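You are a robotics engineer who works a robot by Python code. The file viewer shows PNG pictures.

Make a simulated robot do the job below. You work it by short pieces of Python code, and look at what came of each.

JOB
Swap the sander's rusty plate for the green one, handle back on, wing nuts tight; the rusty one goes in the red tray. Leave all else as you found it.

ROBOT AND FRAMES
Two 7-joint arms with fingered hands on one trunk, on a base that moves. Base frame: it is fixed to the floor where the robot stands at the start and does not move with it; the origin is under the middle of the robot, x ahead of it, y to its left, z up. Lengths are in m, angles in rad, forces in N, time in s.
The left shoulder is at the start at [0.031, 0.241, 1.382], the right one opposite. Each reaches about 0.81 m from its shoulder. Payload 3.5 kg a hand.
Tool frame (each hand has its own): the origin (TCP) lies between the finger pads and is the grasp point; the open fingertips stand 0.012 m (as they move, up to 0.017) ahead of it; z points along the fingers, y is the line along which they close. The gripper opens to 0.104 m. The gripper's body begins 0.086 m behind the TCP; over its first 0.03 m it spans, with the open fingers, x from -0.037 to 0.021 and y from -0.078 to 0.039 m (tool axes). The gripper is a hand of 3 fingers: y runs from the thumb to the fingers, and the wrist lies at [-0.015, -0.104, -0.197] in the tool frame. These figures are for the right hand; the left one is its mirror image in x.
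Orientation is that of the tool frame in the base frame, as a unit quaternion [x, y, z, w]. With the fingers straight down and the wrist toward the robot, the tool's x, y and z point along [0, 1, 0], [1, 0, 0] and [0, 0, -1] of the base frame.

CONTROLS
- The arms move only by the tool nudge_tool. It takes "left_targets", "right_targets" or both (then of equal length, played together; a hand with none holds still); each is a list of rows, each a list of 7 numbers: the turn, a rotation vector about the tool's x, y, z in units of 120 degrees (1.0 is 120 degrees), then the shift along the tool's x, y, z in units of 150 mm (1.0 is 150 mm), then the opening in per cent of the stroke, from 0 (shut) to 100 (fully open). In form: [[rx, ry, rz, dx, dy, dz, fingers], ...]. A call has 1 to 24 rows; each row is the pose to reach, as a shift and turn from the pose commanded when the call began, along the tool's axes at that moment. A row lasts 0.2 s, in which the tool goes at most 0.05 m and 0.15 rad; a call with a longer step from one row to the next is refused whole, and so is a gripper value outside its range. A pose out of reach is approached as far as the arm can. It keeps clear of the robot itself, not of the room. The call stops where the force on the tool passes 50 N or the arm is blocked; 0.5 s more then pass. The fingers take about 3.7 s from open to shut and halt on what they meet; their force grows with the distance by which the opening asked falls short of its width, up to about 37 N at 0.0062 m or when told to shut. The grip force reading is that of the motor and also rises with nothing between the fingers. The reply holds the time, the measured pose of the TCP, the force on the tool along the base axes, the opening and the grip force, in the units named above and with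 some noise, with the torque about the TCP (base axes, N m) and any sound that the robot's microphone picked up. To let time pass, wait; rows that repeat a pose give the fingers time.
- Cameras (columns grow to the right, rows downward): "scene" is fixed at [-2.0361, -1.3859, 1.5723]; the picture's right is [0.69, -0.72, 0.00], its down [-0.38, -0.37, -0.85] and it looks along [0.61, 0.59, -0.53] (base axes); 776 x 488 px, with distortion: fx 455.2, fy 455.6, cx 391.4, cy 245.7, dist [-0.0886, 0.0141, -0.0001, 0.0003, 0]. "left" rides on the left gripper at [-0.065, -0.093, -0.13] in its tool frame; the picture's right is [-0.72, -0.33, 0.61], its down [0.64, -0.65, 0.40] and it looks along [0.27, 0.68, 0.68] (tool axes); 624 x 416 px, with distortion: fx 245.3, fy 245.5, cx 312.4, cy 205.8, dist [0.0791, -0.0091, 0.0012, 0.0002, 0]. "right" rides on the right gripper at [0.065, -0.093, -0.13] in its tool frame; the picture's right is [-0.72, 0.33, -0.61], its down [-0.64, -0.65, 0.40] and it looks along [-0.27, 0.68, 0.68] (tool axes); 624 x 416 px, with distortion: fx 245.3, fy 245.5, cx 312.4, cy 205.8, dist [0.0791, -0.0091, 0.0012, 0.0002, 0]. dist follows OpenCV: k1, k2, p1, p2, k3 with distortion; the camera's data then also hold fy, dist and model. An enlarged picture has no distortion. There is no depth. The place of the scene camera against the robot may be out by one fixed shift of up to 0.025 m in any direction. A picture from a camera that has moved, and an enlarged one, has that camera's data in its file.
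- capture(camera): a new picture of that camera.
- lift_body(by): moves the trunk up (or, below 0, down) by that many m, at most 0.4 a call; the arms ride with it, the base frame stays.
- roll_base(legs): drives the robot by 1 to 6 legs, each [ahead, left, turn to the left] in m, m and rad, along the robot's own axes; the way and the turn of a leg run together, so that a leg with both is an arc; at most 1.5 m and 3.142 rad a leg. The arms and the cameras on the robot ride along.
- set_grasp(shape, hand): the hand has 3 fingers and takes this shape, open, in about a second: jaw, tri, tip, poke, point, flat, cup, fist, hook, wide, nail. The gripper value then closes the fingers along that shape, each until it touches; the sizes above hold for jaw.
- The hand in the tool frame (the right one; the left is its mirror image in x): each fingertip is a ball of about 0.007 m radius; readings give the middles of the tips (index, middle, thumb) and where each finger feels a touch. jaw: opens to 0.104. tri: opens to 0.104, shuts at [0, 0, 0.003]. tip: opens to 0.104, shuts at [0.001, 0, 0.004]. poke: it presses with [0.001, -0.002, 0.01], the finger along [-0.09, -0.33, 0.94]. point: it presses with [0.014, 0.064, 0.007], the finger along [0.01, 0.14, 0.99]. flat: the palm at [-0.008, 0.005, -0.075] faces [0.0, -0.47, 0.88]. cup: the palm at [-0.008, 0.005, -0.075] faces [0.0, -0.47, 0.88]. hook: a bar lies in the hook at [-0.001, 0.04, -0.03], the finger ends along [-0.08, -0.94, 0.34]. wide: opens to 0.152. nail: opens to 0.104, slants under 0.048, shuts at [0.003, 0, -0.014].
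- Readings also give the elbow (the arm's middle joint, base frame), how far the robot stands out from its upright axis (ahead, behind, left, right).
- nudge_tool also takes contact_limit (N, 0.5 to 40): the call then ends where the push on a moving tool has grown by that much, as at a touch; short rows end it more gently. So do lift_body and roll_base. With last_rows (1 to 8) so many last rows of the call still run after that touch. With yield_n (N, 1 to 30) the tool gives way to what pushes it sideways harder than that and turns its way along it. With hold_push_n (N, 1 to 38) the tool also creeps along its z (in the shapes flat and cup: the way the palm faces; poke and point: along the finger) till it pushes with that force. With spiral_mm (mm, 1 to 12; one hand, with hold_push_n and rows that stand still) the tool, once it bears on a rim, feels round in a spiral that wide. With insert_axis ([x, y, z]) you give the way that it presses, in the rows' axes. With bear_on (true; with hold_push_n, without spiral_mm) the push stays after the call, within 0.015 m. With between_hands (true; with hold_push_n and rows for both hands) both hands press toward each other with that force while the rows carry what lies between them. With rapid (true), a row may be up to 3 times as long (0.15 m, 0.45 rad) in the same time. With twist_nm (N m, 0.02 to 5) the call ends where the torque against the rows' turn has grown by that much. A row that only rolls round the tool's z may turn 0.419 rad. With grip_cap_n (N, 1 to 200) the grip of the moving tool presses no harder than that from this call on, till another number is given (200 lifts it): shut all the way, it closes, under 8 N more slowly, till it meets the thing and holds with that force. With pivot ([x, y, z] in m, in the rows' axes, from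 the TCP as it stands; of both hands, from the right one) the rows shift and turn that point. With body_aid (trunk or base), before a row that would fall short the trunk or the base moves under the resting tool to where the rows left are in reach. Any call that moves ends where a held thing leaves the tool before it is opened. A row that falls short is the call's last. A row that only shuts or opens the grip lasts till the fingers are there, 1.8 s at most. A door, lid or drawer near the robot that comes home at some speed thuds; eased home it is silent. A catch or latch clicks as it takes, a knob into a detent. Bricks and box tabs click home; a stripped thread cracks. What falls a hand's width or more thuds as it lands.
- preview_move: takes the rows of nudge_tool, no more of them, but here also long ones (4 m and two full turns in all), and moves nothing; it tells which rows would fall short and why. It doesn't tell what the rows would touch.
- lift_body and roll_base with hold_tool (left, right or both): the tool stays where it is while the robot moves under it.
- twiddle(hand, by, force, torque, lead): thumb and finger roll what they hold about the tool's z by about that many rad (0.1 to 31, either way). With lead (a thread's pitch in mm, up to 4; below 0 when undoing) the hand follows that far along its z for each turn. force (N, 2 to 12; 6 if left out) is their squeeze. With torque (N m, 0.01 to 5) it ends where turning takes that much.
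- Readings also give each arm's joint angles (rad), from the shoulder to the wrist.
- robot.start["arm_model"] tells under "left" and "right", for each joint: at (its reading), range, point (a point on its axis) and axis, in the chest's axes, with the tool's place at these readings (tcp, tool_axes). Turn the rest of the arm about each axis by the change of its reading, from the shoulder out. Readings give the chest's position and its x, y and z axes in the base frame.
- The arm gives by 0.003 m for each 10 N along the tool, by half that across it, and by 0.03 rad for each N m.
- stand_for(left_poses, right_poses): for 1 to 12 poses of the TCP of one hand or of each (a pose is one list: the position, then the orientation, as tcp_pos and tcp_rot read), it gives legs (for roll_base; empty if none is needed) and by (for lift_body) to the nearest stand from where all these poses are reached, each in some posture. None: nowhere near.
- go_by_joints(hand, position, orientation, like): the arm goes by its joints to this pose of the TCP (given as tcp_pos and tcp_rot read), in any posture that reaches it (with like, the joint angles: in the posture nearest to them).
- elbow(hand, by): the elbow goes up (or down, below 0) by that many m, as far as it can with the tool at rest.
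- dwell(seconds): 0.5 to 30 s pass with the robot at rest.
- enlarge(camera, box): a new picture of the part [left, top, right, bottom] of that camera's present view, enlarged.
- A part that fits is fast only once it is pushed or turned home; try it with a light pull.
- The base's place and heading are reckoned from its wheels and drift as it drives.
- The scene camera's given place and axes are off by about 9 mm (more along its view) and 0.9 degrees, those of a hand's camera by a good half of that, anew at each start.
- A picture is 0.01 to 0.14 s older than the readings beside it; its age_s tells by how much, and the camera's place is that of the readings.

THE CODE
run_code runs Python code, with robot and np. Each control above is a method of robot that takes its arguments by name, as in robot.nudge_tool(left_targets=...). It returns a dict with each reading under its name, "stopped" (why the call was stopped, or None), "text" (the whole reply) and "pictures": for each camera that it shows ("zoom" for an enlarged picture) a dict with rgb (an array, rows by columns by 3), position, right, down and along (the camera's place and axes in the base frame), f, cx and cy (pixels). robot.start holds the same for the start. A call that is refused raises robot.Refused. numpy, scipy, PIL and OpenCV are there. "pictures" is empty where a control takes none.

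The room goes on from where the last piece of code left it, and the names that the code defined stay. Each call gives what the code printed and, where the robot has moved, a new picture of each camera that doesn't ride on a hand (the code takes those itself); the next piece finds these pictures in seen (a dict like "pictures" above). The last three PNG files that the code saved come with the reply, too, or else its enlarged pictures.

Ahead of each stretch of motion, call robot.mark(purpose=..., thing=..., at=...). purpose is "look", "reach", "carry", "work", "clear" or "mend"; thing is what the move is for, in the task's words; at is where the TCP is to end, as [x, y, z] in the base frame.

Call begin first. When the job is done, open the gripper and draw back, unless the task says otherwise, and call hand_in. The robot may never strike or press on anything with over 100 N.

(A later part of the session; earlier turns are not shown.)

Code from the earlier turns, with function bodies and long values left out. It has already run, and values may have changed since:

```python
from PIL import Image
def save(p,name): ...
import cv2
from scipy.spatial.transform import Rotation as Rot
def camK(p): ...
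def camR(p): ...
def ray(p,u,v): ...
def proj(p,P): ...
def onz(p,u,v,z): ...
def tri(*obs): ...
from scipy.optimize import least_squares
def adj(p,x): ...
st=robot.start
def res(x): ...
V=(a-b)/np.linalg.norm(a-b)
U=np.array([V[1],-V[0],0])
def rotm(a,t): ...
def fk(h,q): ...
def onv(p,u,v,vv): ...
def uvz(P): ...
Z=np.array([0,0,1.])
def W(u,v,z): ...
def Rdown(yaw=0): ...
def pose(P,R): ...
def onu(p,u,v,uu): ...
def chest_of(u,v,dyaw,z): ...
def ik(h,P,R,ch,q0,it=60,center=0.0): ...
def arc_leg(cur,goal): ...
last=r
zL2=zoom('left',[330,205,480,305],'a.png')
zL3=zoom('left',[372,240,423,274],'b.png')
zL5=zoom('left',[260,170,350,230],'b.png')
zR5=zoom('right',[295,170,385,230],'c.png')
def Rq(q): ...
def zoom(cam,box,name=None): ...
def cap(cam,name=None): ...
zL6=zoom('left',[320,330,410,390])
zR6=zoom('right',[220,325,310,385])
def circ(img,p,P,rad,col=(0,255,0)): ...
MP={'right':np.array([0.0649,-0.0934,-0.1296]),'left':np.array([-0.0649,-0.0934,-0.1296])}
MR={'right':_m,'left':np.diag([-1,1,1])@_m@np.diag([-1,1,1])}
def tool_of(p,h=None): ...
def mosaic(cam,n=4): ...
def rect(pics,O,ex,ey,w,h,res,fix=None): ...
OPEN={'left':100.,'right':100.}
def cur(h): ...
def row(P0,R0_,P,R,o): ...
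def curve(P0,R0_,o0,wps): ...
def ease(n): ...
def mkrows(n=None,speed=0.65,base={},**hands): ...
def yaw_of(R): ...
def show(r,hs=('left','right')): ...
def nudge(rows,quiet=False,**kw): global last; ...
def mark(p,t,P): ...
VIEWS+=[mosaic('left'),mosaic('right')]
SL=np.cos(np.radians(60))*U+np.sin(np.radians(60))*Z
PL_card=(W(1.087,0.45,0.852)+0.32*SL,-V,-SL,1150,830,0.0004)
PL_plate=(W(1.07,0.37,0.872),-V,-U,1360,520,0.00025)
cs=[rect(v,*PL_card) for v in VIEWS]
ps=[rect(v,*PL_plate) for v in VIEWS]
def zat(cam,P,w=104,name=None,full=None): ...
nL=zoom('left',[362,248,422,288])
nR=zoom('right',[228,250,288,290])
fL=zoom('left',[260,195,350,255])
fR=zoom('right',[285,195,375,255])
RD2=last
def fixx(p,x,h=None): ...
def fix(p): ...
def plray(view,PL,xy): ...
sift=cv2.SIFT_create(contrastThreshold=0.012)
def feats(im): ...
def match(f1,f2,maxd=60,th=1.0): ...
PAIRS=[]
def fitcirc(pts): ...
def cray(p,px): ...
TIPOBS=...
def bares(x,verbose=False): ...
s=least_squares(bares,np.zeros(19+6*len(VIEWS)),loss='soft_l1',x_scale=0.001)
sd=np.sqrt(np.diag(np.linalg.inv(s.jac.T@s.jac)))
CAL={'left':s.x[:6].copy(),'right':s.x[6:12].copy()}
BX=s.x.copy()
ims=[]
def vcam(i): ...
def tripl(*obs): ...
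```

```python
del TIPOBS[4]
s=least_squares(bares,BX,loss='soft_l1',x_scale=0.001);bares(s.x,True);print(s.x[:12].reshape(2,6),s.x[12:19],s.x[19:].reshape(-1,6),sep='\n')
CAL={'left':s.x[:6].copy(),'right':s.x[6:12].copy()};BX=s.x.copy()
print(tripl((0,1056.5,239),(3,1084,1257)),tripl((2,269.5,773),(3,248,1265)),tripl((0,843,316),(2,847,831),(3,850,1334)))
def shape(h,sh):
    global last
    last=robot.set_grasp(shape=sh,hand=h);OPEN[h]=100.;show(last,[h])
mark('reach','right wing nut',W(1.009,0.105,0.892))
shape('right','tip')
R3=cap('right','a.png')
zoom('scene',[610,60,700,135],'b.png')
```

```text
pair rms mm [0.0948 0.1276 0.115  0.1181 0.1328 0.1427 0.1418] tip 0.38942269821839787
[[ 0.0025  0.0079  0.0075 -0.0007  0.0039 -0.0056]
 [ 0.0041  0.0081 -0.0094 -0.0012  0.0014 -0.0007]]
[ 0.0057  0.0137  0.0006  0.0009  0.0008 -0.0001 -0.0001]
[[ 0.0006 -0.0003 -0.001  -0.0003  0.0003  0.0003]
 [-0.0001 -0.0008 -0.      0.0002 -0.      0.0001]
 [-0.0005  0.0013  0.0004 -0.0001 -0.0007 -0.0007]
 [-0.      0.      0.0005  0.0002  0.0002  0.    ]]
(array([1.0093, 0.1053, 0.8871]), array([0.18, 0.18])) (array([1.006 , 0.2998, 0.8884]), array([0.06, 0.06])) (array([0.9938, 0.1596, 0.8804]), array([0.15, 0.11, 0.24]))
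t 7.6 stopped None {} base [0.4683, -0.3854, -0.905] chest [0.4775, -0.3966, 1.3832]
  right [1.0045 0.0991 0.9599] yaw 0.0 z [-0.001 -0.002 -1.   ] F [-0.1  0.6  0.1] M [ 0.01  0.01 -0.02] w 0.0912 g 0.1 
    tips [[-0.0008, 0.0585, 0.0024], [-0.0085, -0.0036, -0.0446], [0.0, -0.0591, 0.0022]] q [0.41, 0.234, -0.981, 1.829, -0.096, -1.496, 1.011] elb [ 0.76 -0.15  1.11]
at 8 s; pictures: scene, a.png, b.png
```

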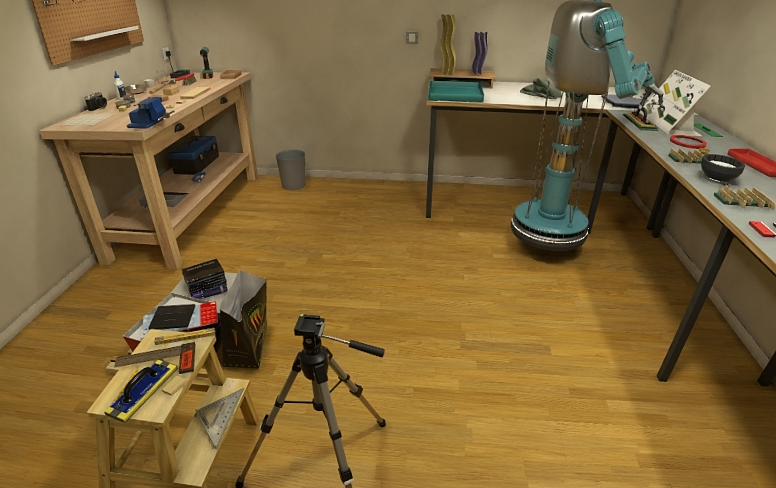

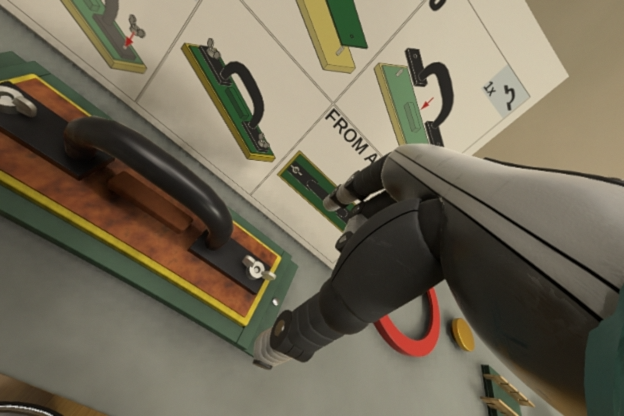

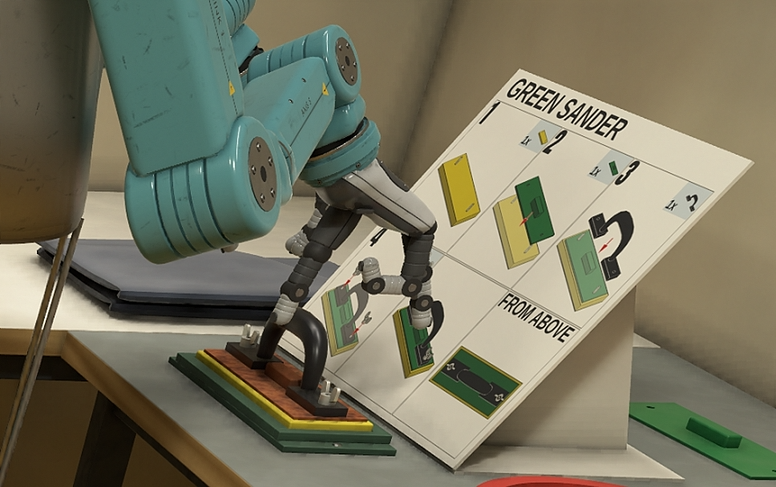

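```python
SR=W(1.0093,0.1053,0.8877);SLf=W(1.006,0.2998,0.8877)
YAW0=np.arctan2(0.0035,0.1945)
rows=mkrows(n=14,right=[(W(1.0093,0.1043,0.8935),Rdown(YAW0),25)])
nudge(rows)
def patch(cam,P,half=0.03,res=0.0001,marks=(),tips=True,full=None,wide=1.0):
    full=full or cap(cam);f=fix(full)
    c=proj(f,[P+a*half*U+b*half*V for a in(-1,1) for b in(-1,1)]);lo=np.clip(c.min(0),0,[624,416]);hi=np.clip(c.max(0),0,[624,416])
    z=zoom(cam,[lo[0],lo[1],hi[0],hi[1]]);n=int(2*half/res);z2=dict(z);im=z['rgb'].copy()
    im=rect([z],P+half*U+half*V,-V,-U,n,n,res,fix)
    for rad in marks: cv2.circle(im,(n//2,n//2),int(round(rad/res)),(255,0,255),1,cv2.LINE_AA)
    cv2.drawMarker(im,(n//2,n//2),(255,0,255),cv2.MARKER_CROSS,12,1)
    return im,z
im,z=patch('right',SR,marks=(0.0032,0.0069));Image.fromarray(im).save('a.png')
P,R=tool_of(z);print(uvz(P));im=z['rgb'].copy()
for t in last['right_fingertips']: circ(im,fix(z),P+R@np.array(t),0.007);print(uvz(P+R@np.array(t)))
Image.fromarray(im).save('b.png')
zoom('scene',[625,105,665,133],'c.png')
```

```text
t 13.0 stopped None {"right joints allow a turn about the tool's z of": [0.698, -2.443]} base [0.4683, -0.3854, -0.905] chest [0.4775, -0.3966, 1.3833]
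  right [1.0094 0.1049 0.8921] yaw 0.9 z [-0.001  0.004 -1.   ] F [0.2 0.3 0.3] M [-0.02  0.01  0.01] w 0.025 g 0.1 
    tips [[0.0006, 0.015, 0.003], [-0.0092, -0.0043, -0.0477], [0.0016, -0.017, 0.0024]] q [0.382, 0.211, -1.026, 1.6, -0.148, -1.267, 1.073] elb [ 0.75 -0.14  1.11]
[1.0105 0.1026 0.8923]
[1.0255 0.1034 0.8893]
[1.0063 0.0931 0.94  ]
[0.9935 0.1039 0.8899]
at 13 s; pictures: scene, a.png, b.png, c.png
```

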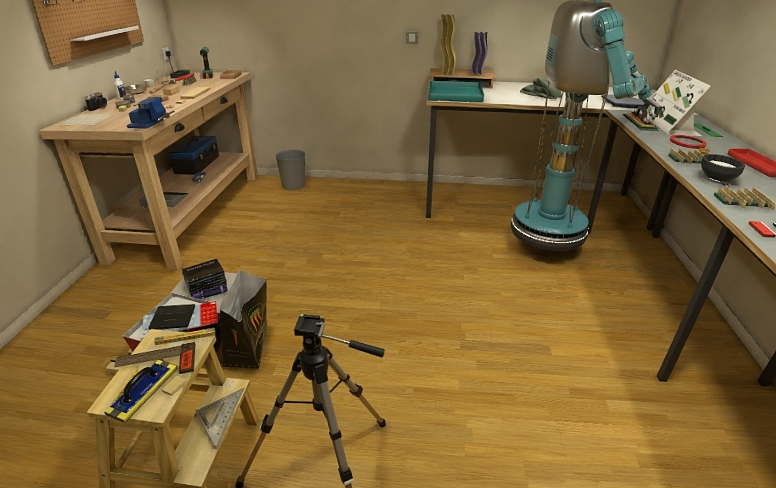

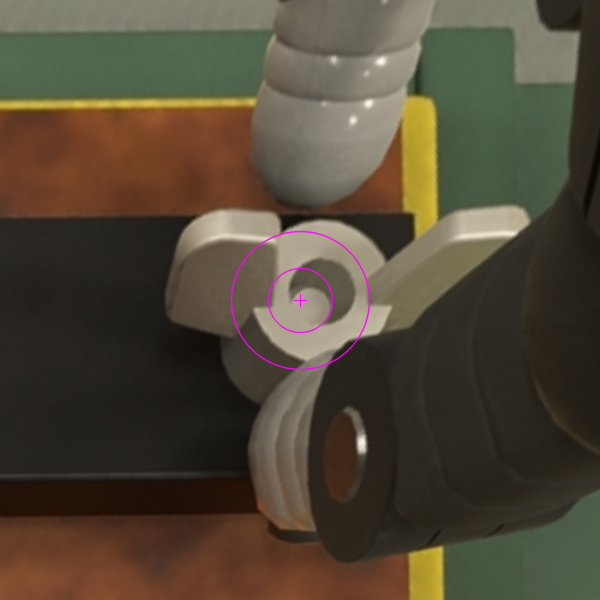

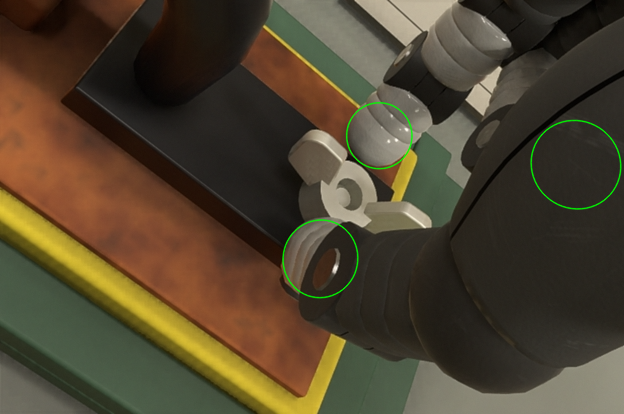

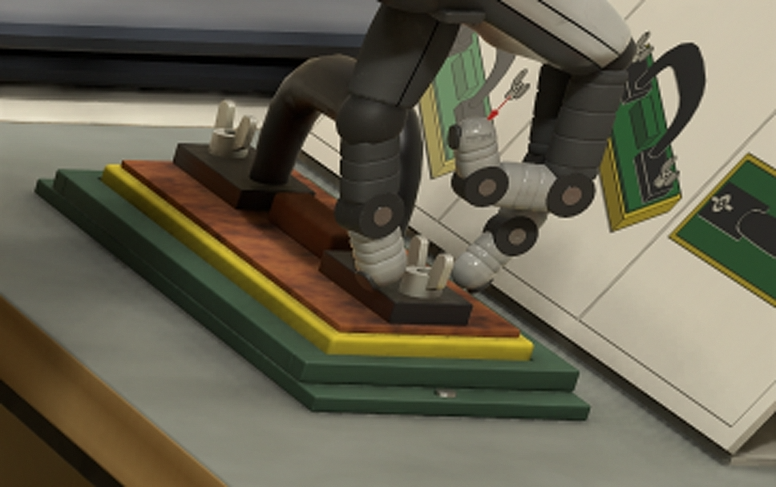

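```python
def trow(rz=0,d=(0,0,0),o=0): return [0.,0.,float(rz/120)]+[float(x/0.15) for x in d]+[float(o)]
mark('work','right wing nut',W(1.0096,0.1045,0.8918))
d=np.array([-0.0004,0.0006,0.0006])
nudge({'right_targets':[trow(0,d,20),trow(0,d,0),trow(0,d,0),trow(0,d,0),trow(0,d,0)]})
im,z=patch('right',SR,marks=(0.0032,0.0069));Image.fromarray(im).save('a.png')
zoom('scene',[636,112,658,127],'c.png')
```

```text
t 14.8 stopped None {'left_mean force': [0.0, 0.09, 0.03], 'right_mean force': [-1.59, -0.18, 5.84], 'right_touch': [[0.0019, 0.0036, 0.008], None, [-0.0005, -0.0066, 0.0053]], "right joints allow a turn about the tool's z of": [0.698, -2.443]} base [0.4683, -0.3854, -0.905] chest [0.4769, -0.3961, 1.3834]
  right [1.0099 0.1042 0.8956] yaw 1.0 z [ 0.008 -0.001 -1.   ] F [-2.3 -2.1  7.3] M [-0.18 -0.08 -0.01] w 0.0086 g 36.6 
    tips [[0.0019, 0.004, 0.001], [-0.0093, -0.0034, -0.0569], [-0.0006, -0.0068, 0.0002]] q [0.386, 0.211, -1.025, 1.604, -0.152, -1.272, 1.072] elb [ 0.75 -0.14  1.11]
at 15 s; pictures: scene, a.png, c.png
```

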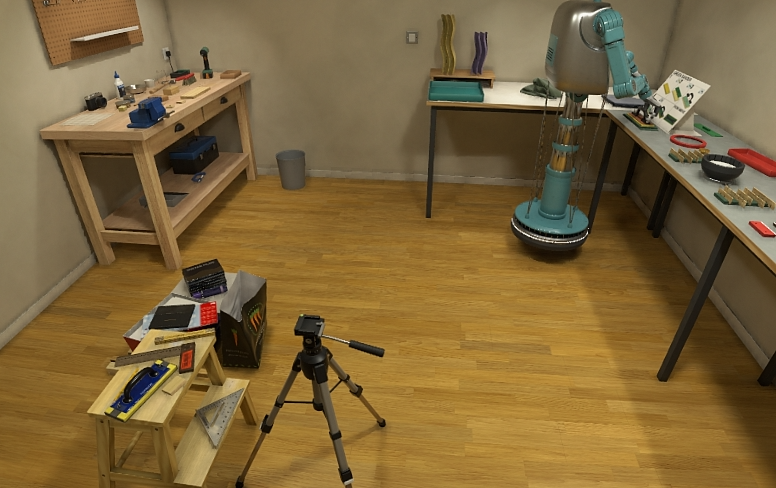

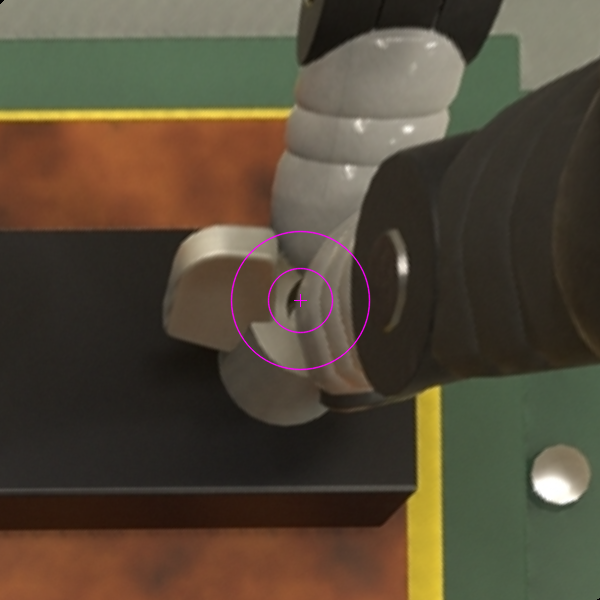

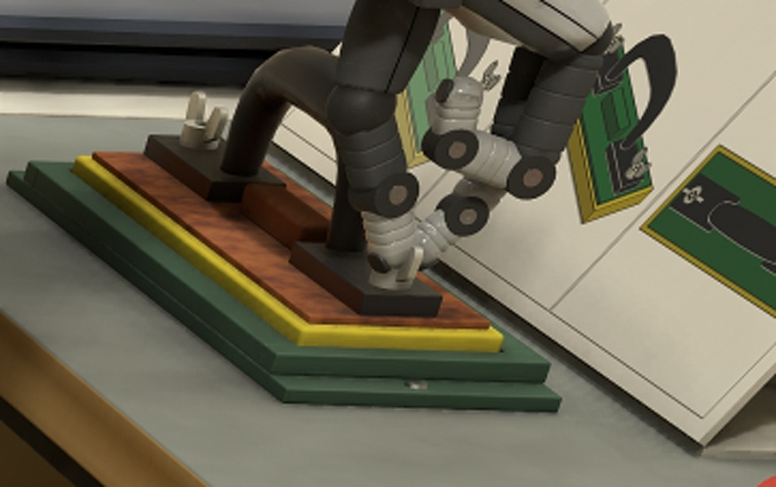

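```python
mark('mend','right wing nut',W(1.0096,0.093,0.8935))
nudge({'right_targets':[trow(0,(0,0,-0.002),18),trow(0,(-0.003,0,-0.002),20),trow(0,(-0.008,0,-0.0015),20),trow(0,(-0.0113,0,-0.001),18),trow(0,(-0.0113,0,-0.001),16)]})
def tipview(h,P,name='b.png',half=0.03,marks=(0.0032,0.0069)):
    im0,z=patch(h,P,half=half,res=half/300,marks=marks)
    T,R=tool_of(z);im=z['rgb'].copy()
    print('cam tcp',uvz(T),'tips',[uvz(T+R@np.array(t)) for t in last[h+'_fingertips'][::2]])
    for t in last[h+'_fingertips'][::2]: circ(im,fix(z),T+R@np.array(t),0.007)
    Image.fromarray(np.hstack([im0[:599],cv2.resize(im,(903,599))])).save(name);return z
z=tipview('right',SR)
zoom('scene',[636,112,658,127],'c.png')
```

```text
t 16.7 stopped None {"right joints allow a turn about the tool's z of": [0.873, -2.443]} base [0.4683, -0.3854, -0.905] chest [0.4774, -0.3965, 1.3833]
  right [1.009  0.0933 0.8939] yaw 1.0 z [-0.001  0.003 -1.   ] F [-0.8 -0.1 -0.3] M [-0.04  0.01 -0.02] w 0.0151 g 0.1 
    tips [[0.0011, 0.0096, 0.0025], [-0.0093, -0.0041, -0.0479], [0.0005, -0.0123, 0.0016]] q [0.374, 0.243, -1.012, 1.625, -0.134, -1.26, 1.063] elb [ 0.74 -0.15  1.11]
cam tcp [1.01   0.0917 0.8933] tips [array([1.0196, 0.093 , 0.8908]), array([0.9977, 0.092 , 0.8917])]
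at 17 s; pictures: scene, b.png, c.png
```

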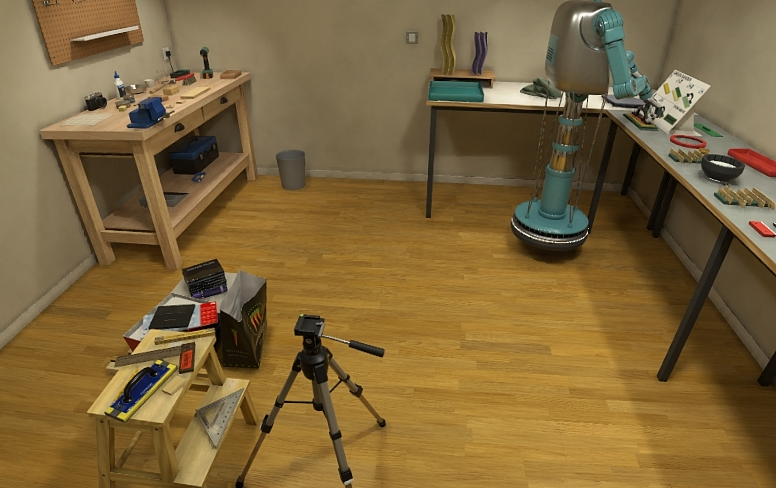

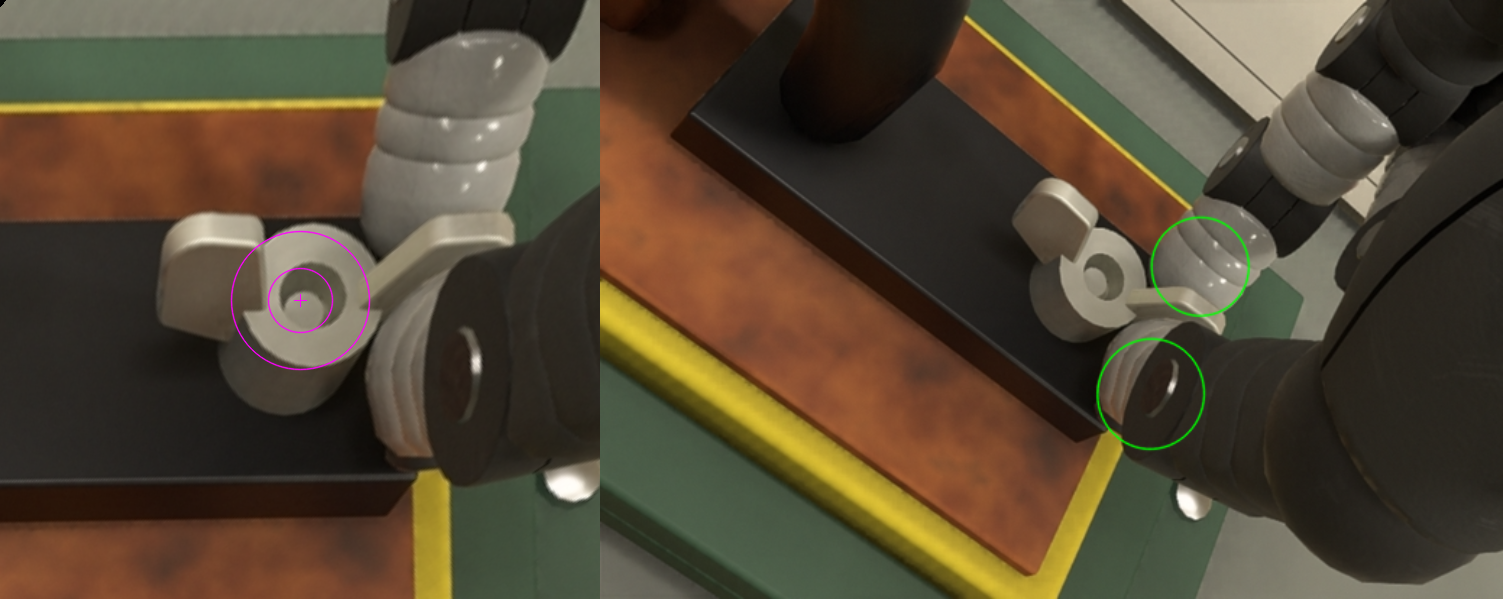

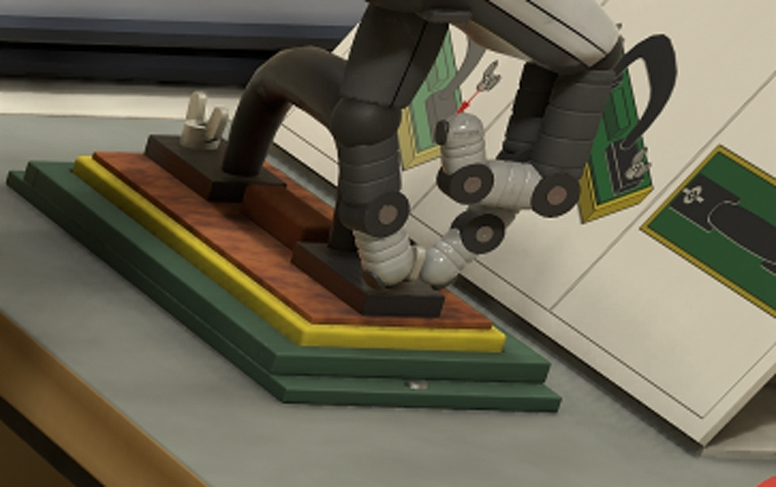

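```python
mark('work','right wing nut',W(1.013,0.094,0.893))
d=(0,0.001,0.001)
nudge({'right_targets':[trow(0,d,0),trow(0,d,0),trow(0,d,0)]})
def torque(h,S):
    T=np.array(last[h+'_tcp_pos']);F=np.array(last.get(h+'_mean force',last[h+'_force']));return float(last[h+'_moment'][2]+np.cross(T-S,F)[2])
print(torque('right',SR))
if last['right_grasp_force']>10 and abs(last['right_force'][2])<8:
    nudge({'right_targets':[trow(-a) for a in (2,5,8,11,14,16)]},pivot=[0.0123,-0.001,0.]);print(torque('right',SR))
z=tipview('right',SR)
zoom('scene',[636,112,658,127],'c.png')
```

```text
t 17.8 stopped None {'left_mean force': [-0.21, -0.24, -0.2], 'right_mean force': [-0.18, 0.14, 0.32], 'right_touch': [[-0.0007, 0.0107, 0.012], None, [-0.0004, -0.0171, 0.0123]], "right joints allow a turn about the tool's z of": [0.873, -2.443]} base [0.4683, -0.3854, -0.905] chest [0.4777, -0.3967, 1.3833]
  right [1.0116 0.0937 0.8922] yaw 1.0 z [-0.001  0.003 -1.   ] F [-1.   0.2 -0.1] M [ 0.   -0.06  0.04] w 0.0019 g 37.3 
    tips [[0.0014, 0.0089, 0.0043], [-0.0092, -0.003, -0.0514], [0.0003, -0.013, 0.0044]] q [0.375, 0.241, -1.012, 1.616, -0.134, -1.255, 1.063] elb [ 0.74 -0.15  1.11]
0.037302460850026066
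t 19.4 stopped None {'right_touch': [[0.0043, 0.0112, 0.0116], None, [0.0057, -0.0169, 0.0127]], "right joints allow a turn about the tool's z of": [1.047, -2.269]} base [0.4683, -0.3854, -0.905] chest [0.4774, -0.3985, 1.3832]
  right [1.0134 0.0913 0.8924] yaw 16.5 z [-0.002  0.    -1.   ] F [-1.9 -4.3  1.7] M [-0.04 -0.01 -0.16] w 0.0019 g 37.2 
    tips [[0.0014, 0.0089, 0.0043], [-0.0081, -0.002, -0.0592], [0.0053, -0.0139, 0.0043]] q [0.435, 0.335, -1.054, 1.632, 0.054, -1.091, 0.836] elb [ 0.76 -0.18  1.12]
-0.20494684920456366
cam tcp [1.0146 0.0905 0.8913] tips [array([1.0227, 0.0944, 0.887 ]), array([0.9998, 0.0916, 0.8871])]
at 19 s; pictures: scene, b.png, c.png
```

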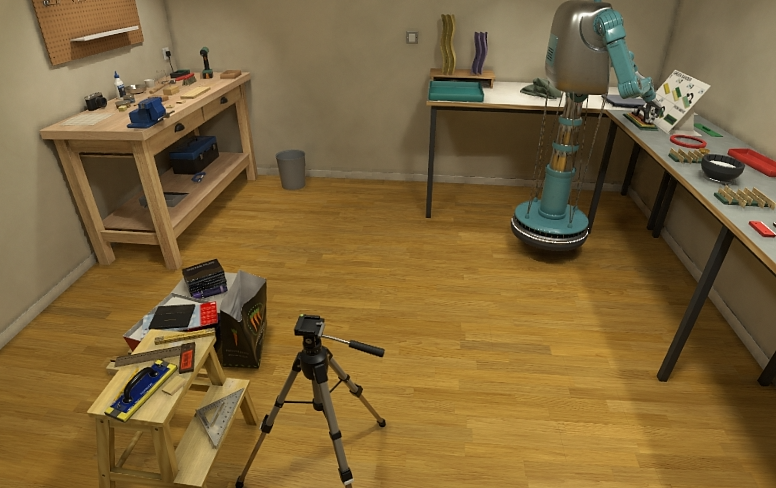

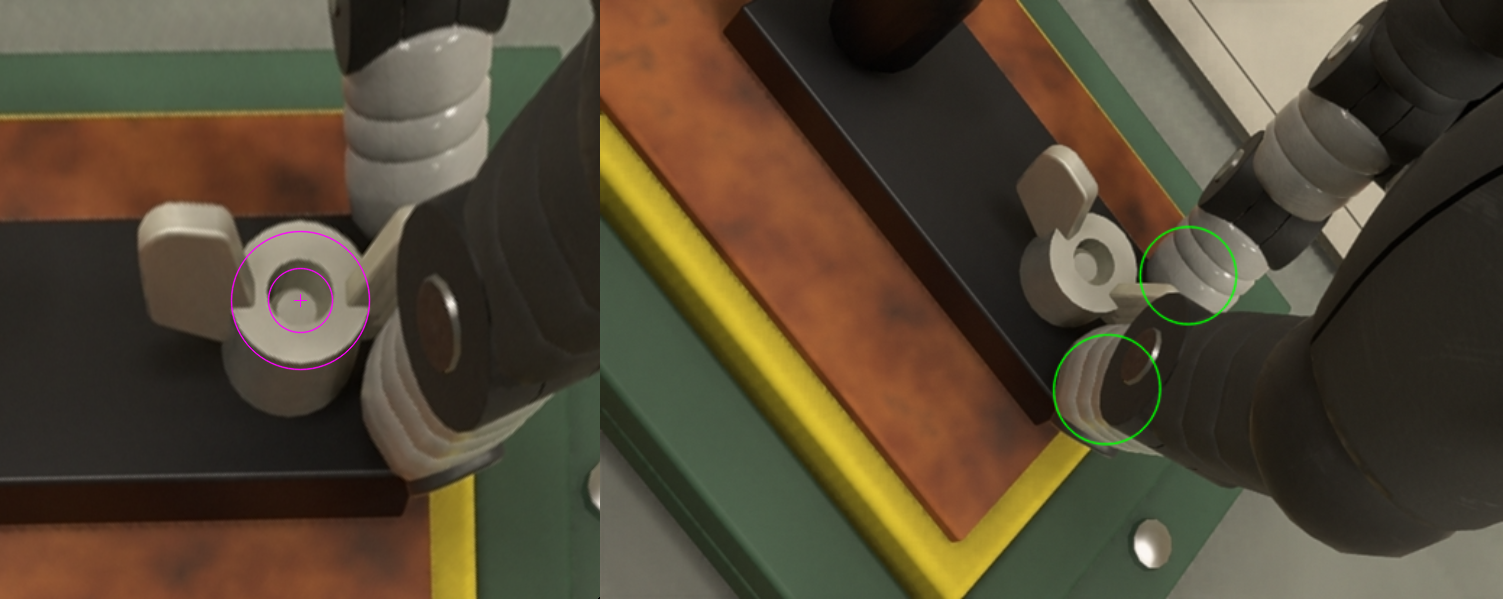

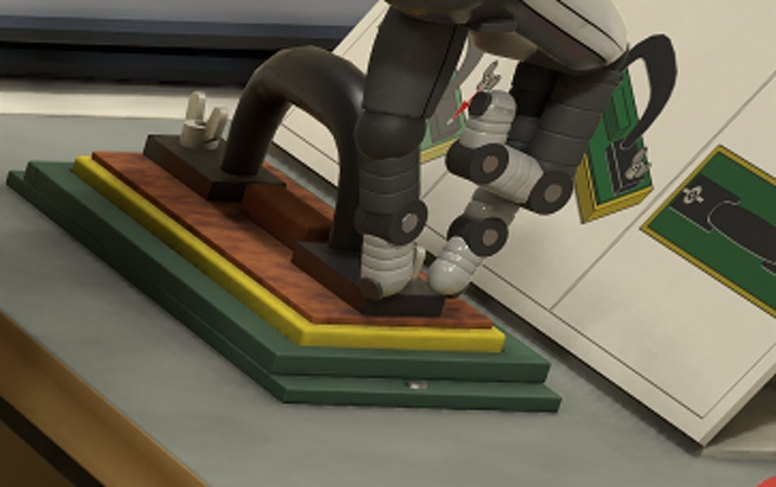

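```python
mark('mend','right wing nut',W(1.0105,0.0935,0.8945))
d=(0,0,-0.0018)
nudge({'right_targets':[trow(3,(0,0,0),14),trow(10,d,16),trow(16,d,14),trow(16,d,0),trow(16,d,0),trow(16,d,0)]},pivot=[0.0123,-0.001,0.])
z=tipview('right',SR)
zoom('scene',[636,112,658,127],'c.png')
```

```text
t 22.4 stopped None {'left_mean force': [0.02, -0.05, 0.34], 'right_mean force': [0.75, -0.08, 0.19], 'right_touch': [[0.0007, 0.0015, 0.0036], None, [-0.0003, -0.0015, 0.0025]], "right joints allow a turn about the tool's z of": [0.698, -2.618]} base [0.4684, -0.3854, -0.905] chest [0.4781, -0.3983, 1.3833]
  right [1.0115 0.0925 0.895 ] yaw 1.1 z [ 0.004  0.005 -1.   ] F [ 1.4  2.  -0.2] M [-0.03 -0.05 -0.06] w 0.0 g 36.9 
    tips [[0.0017, 0.0043, 0.0028], [-0.0088, -0.0041, -0.0528], [-0.0029, -0.0059, 0.0027]] q [0.363, 0.236, -0.995, 1.625, -0.141, -1.253, 1.049] elb [ 0.74 -0.15  1.1 ]
cam tcp [1.0131 0.0932 0.8928] tips [array([1.0174, 0.095 , 0.89  ]), array([1.0073, 0.0902, 0.89  ])]
at 22 s; pictures: scene, b.png, c.png
```

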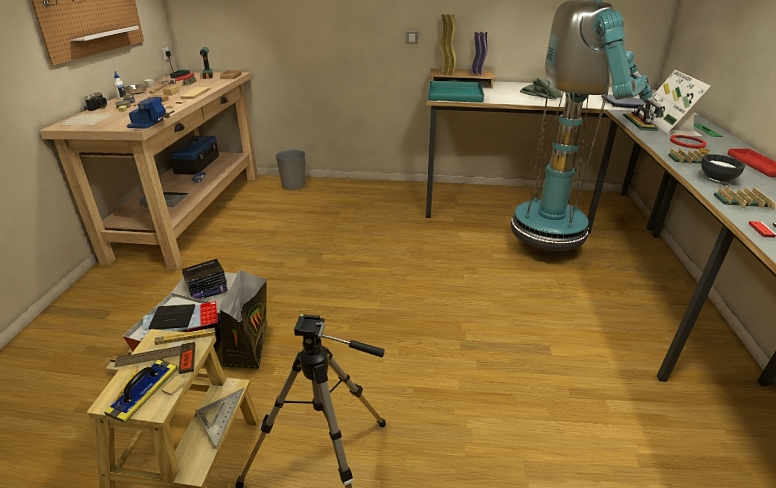

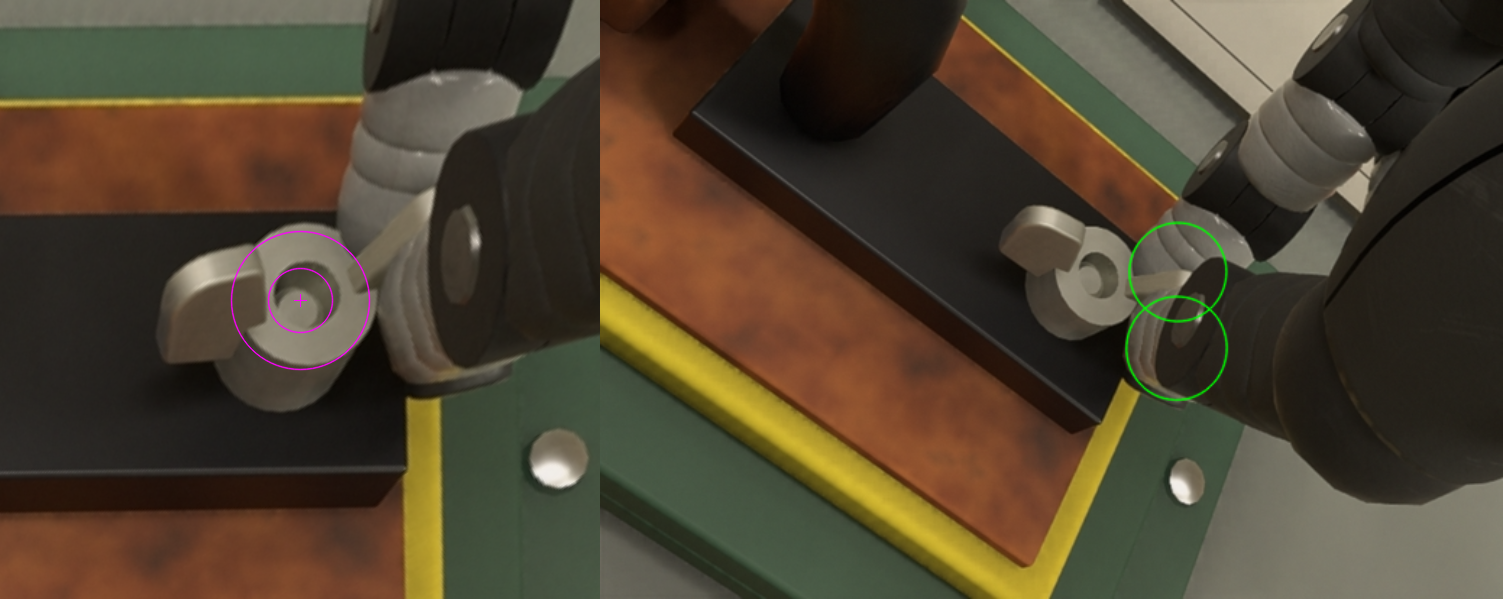

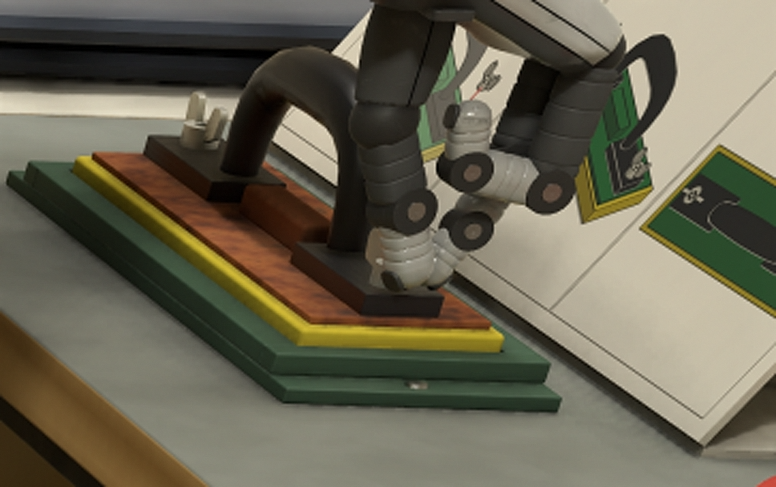

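```python
def idx_y(o): return 0.0005+0.00058*o
def spinrow(S,th,rho,o,dz=0.,ix=0.):
    return trow(0,(S[0]+rho*np.sin(np.radians(th))-ix,S[1]+rho*np.cos(np.radians(th))-idx_y(o),-dz),o)
S=(0.0114,-0.0031)
rows=[trow(0,(0,0,0),25)]+[spinrow(S,th,rho,o) for th,rho,o in zip(np.linspace(-20,35,7),(0.021,0.021,0.021,0.021,0.02,0.019,0.018),np.linspace(30,60,7))]
rows+=[spinrow(S,th,0.0152,60,0.0005) for th in (50,70,90,115,140,170,200,230,260,290,320,345,360)]
mark('work','right wing nut',W(0.989,0.105,0.895))
nudge({'right_targets':rows})
z=tipview('right',SR)
zoom('scene',[636,112,658,127],'c.png')
im,zl=patch('left',SR,marks=(0.0032,0.0069));Image.fromarray(im).save('a.png')
```

```text
t 28.2 stopped None {'right_touch': [[-0.0039, 0.0349, 0.0037], None, None], "right joints allow a turn about the tool's z of": [0.698, -2.793]} base [0.4683, -0.3854, -0.905] chest [0.4777, -0.3981, 1.383]
  right [0.9876 0.104  0.8929] yaw 1.1 z [ 0.002  0.006 -1.   ] F [ 0.5  0.5 -0.2] M [-0.01  0.01 -0.01] w 0.0635 g 0.1 
    tips [[0.0003, 0.0401, 0.004], [-0.0089, -0.0039, -0.0464], [-0.0004, -0.039, 0.0029]] q [0.323, 0.227, -1.021, 1.677, -0.188, -1.299, 1.073] elb [ 0.73 -0.15  1.1 ]
cam tcp [0.9879 0.1021 0.8942] tips [array([1.028 , 0.1031, 0.8903]), array([0.9489, 0.101 , 0.8912])]
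at 28 s; pictures: scene, b.png, c.png, a.png
```

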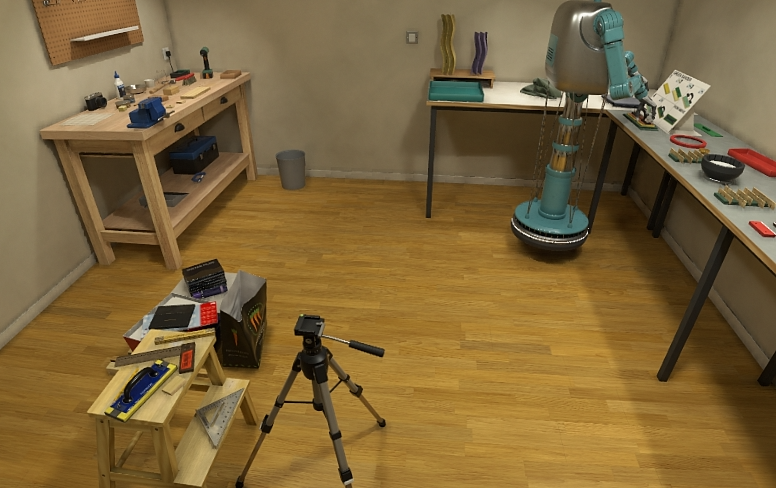

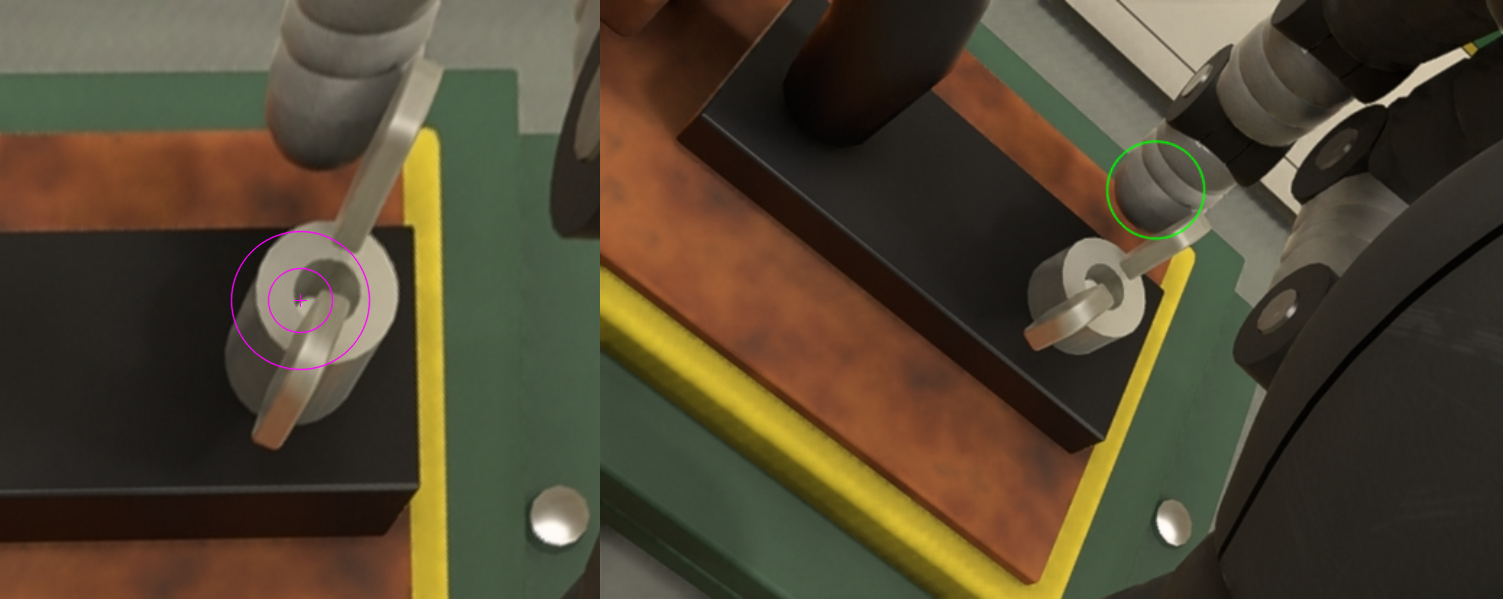

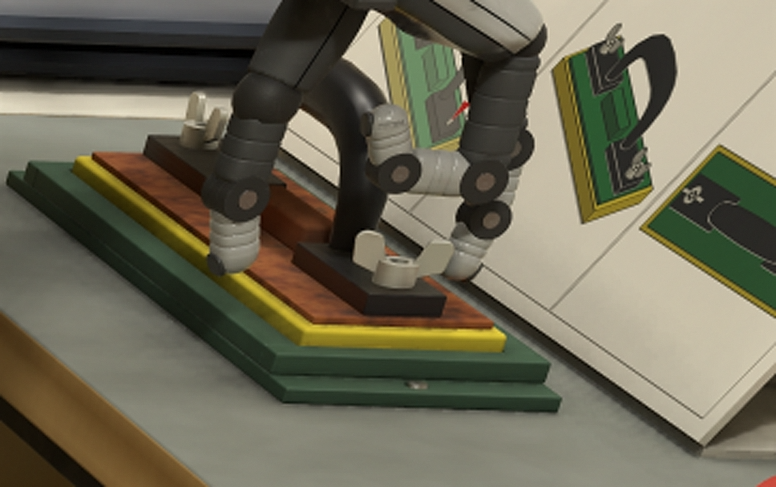

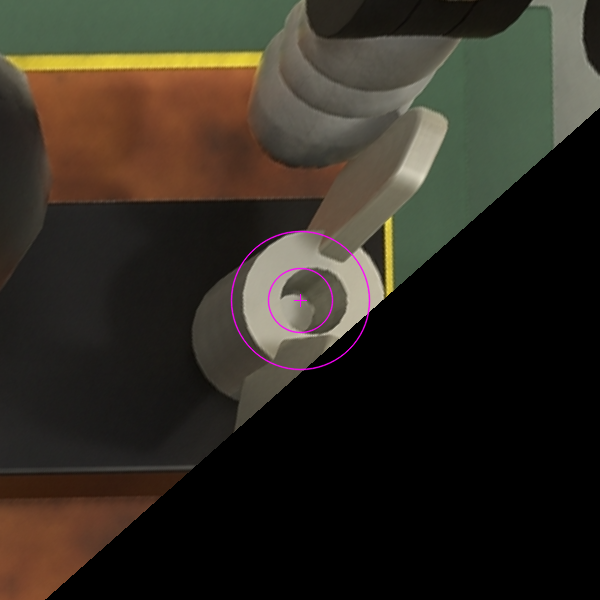

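```python
def spin(h,S,th0,th1,rho=0.0148,rise=0.,o=60,step=34):
    t=last[h+'_fingertips'][0];n=int(np.ceil(abs(th1-th0)/step))+1;e=np.linspace(0,1,n+1)[1:]
    rows=[trow(0,(S[0]+rho*np.sin(np.radians(th0+(th1-th0)*k))-t[0],S[1]+rho*np.cos(np.radians(th0+(th1-th0)*k))-t[1],-rise*k),o) for k in e]
    return nudge({h+'_targets':rows})
spin('right',(0.0004,0.0215),0,720,rise=0.0015)
z=tipview('right',SR)
zoom('scene',[636,112,658,127],'c.png')
im,zl=patch('left',SR,half=0.015,res=0.00005,marks=(0.0032,0.0069));Image.fromarray(im).save('a.png')
```

```text
t 33.2 stopped None {'right_touch': [[0.0045, 0.0409, 0.0], None, None], "right joints allow a turn about the tool's z of": [0.698, -2.967]} base [0.4683, -0.3854, -0.905] chest [0.4775, -0.3979, 1.3836]
  right [0.9826 0.1035 0.8952] yaw 1.0 z [ 0.003  0.003 -1.   ] F [ 0.2 -1.9  0.5] M [ 0.    0.02 -0.04] w 0.0657 g 0.0 
    tips [[-0.0015, 0.0415, 0.004], [-0.0089, -0.0039, -0.0464], [-0.0004, -0.039, 0.0029]] q [0.318, 0.234, -1.031, 1.693, -0.194, -1.309, 1.084] elb [ 0.73 -0.15  1.1 ]
cam tcp [0.9842 0.1015 0.8958] tips [array([1.0257, 0.1006, 0.8918]), array([0.9452, 0.1005, 0.8929])]
at 34 s; pictures: scene, b.png, c.png, a.png
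```

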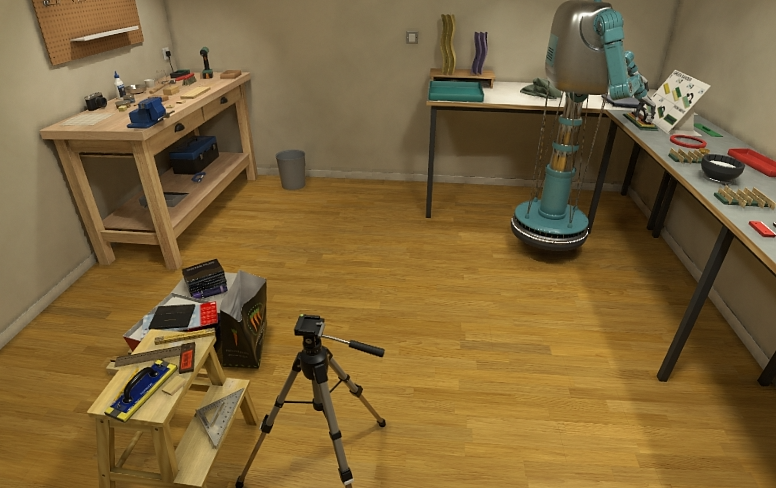

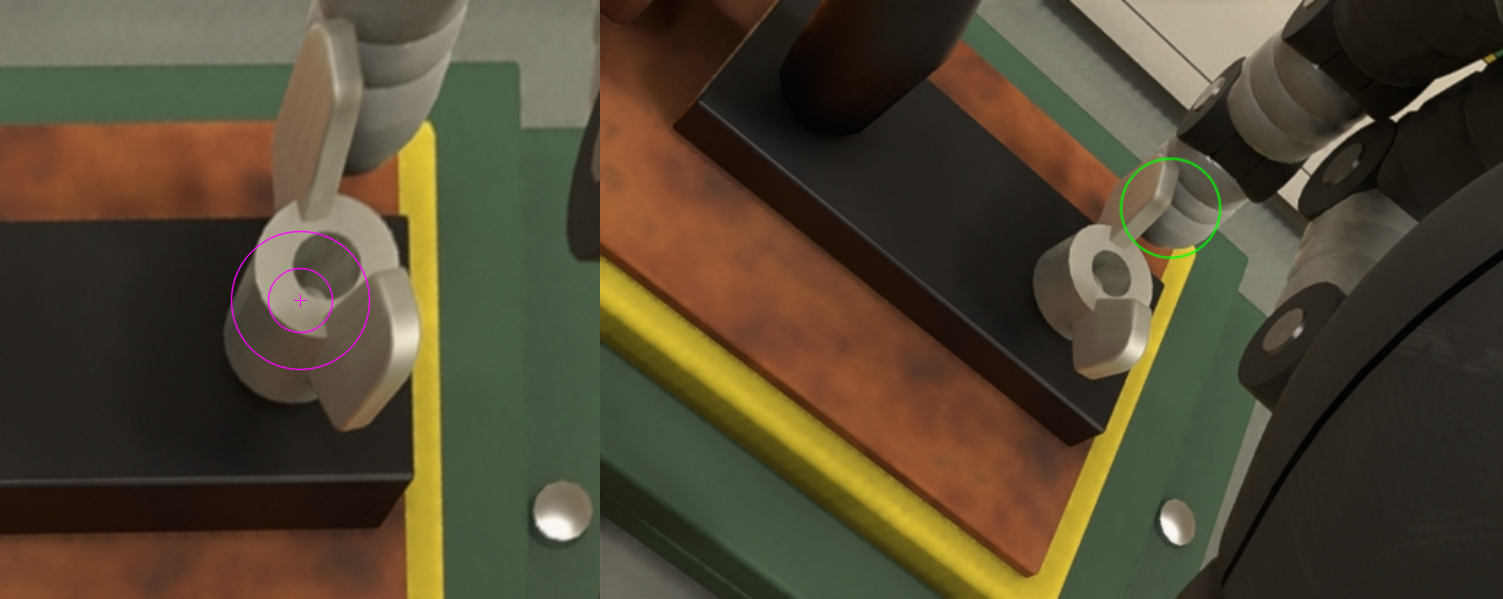

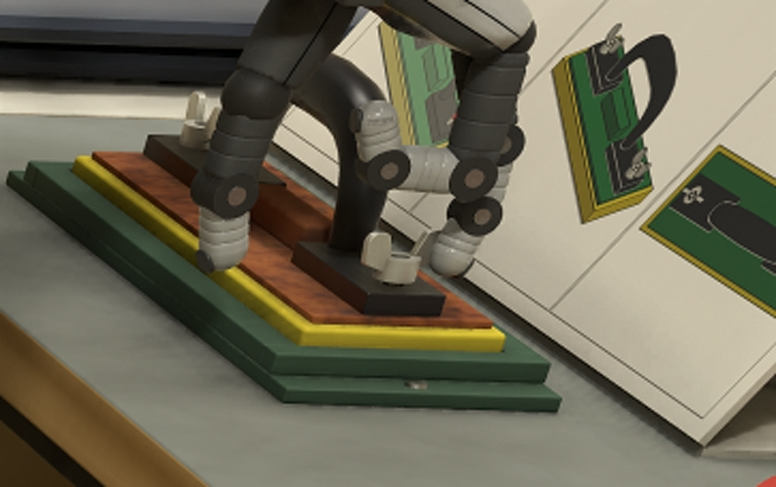

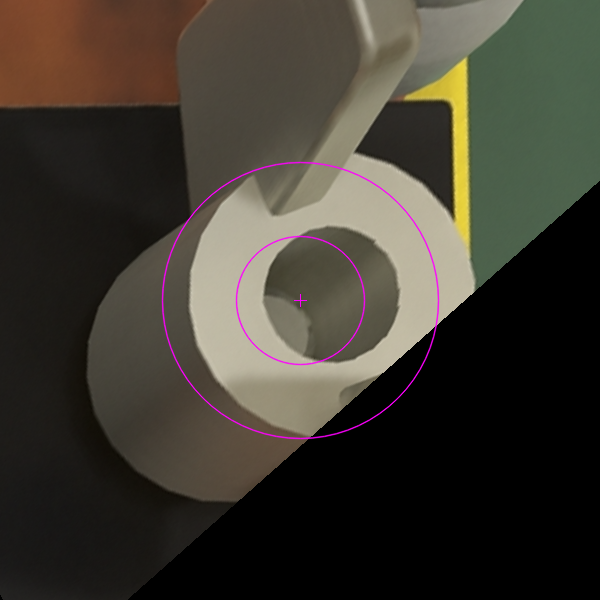

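```python
TH=0.;RHO=0.0148
def spinstep(h,dth,n=3,rise=0.,o=60):
    global TH
    f=lambda t:np.array([RHO*np.sin(np.radians(t)),RHO*np.cos(np.radians(t)),0])
    nudge({h+'_targets':[trow(0,f(TH+dth*k)-f(TH)+[0,0,-rise*k],o) for k in np.linspace(0,1,n+1)[1:]]},quiet=True);TH+=dth
    t=np.array(last[h+'_fingertips'][0]);d=np.linalg.norm(t[:2]-[0,0.040]);print(TH,t,round(d,4),uvz(last[h+'_force']).round(1),{k:v for k,v in last.items() if k not in st and 'allow' not in k});return d
ims=[]
for k in range(4):
    d=spinstep('right',90,rise=0.00025)
    im,zl=patch('left',SR,half=0.02,res=0.0001,marks=(0.0032,));im2,_=patch('right',SR,half=0.02,res=0.0001,marks=(0.0032,));ims.append(np.vstack([im,im2]))
    if d<0.0005: break
Image.fromarray(np.hstack(ims)).save('a.png')
zoom('scene',[636,112,658,127],'c.png')
```

```text
90.0 [0.     0.0396 0.004 ] 0.0004 [ 2.8 -1.5  0. ] {'right_touch': [[-0.0017, 0.0339, 0.0042], None, None]}
at 35 s; pictures: scene, a.png, c.png
```

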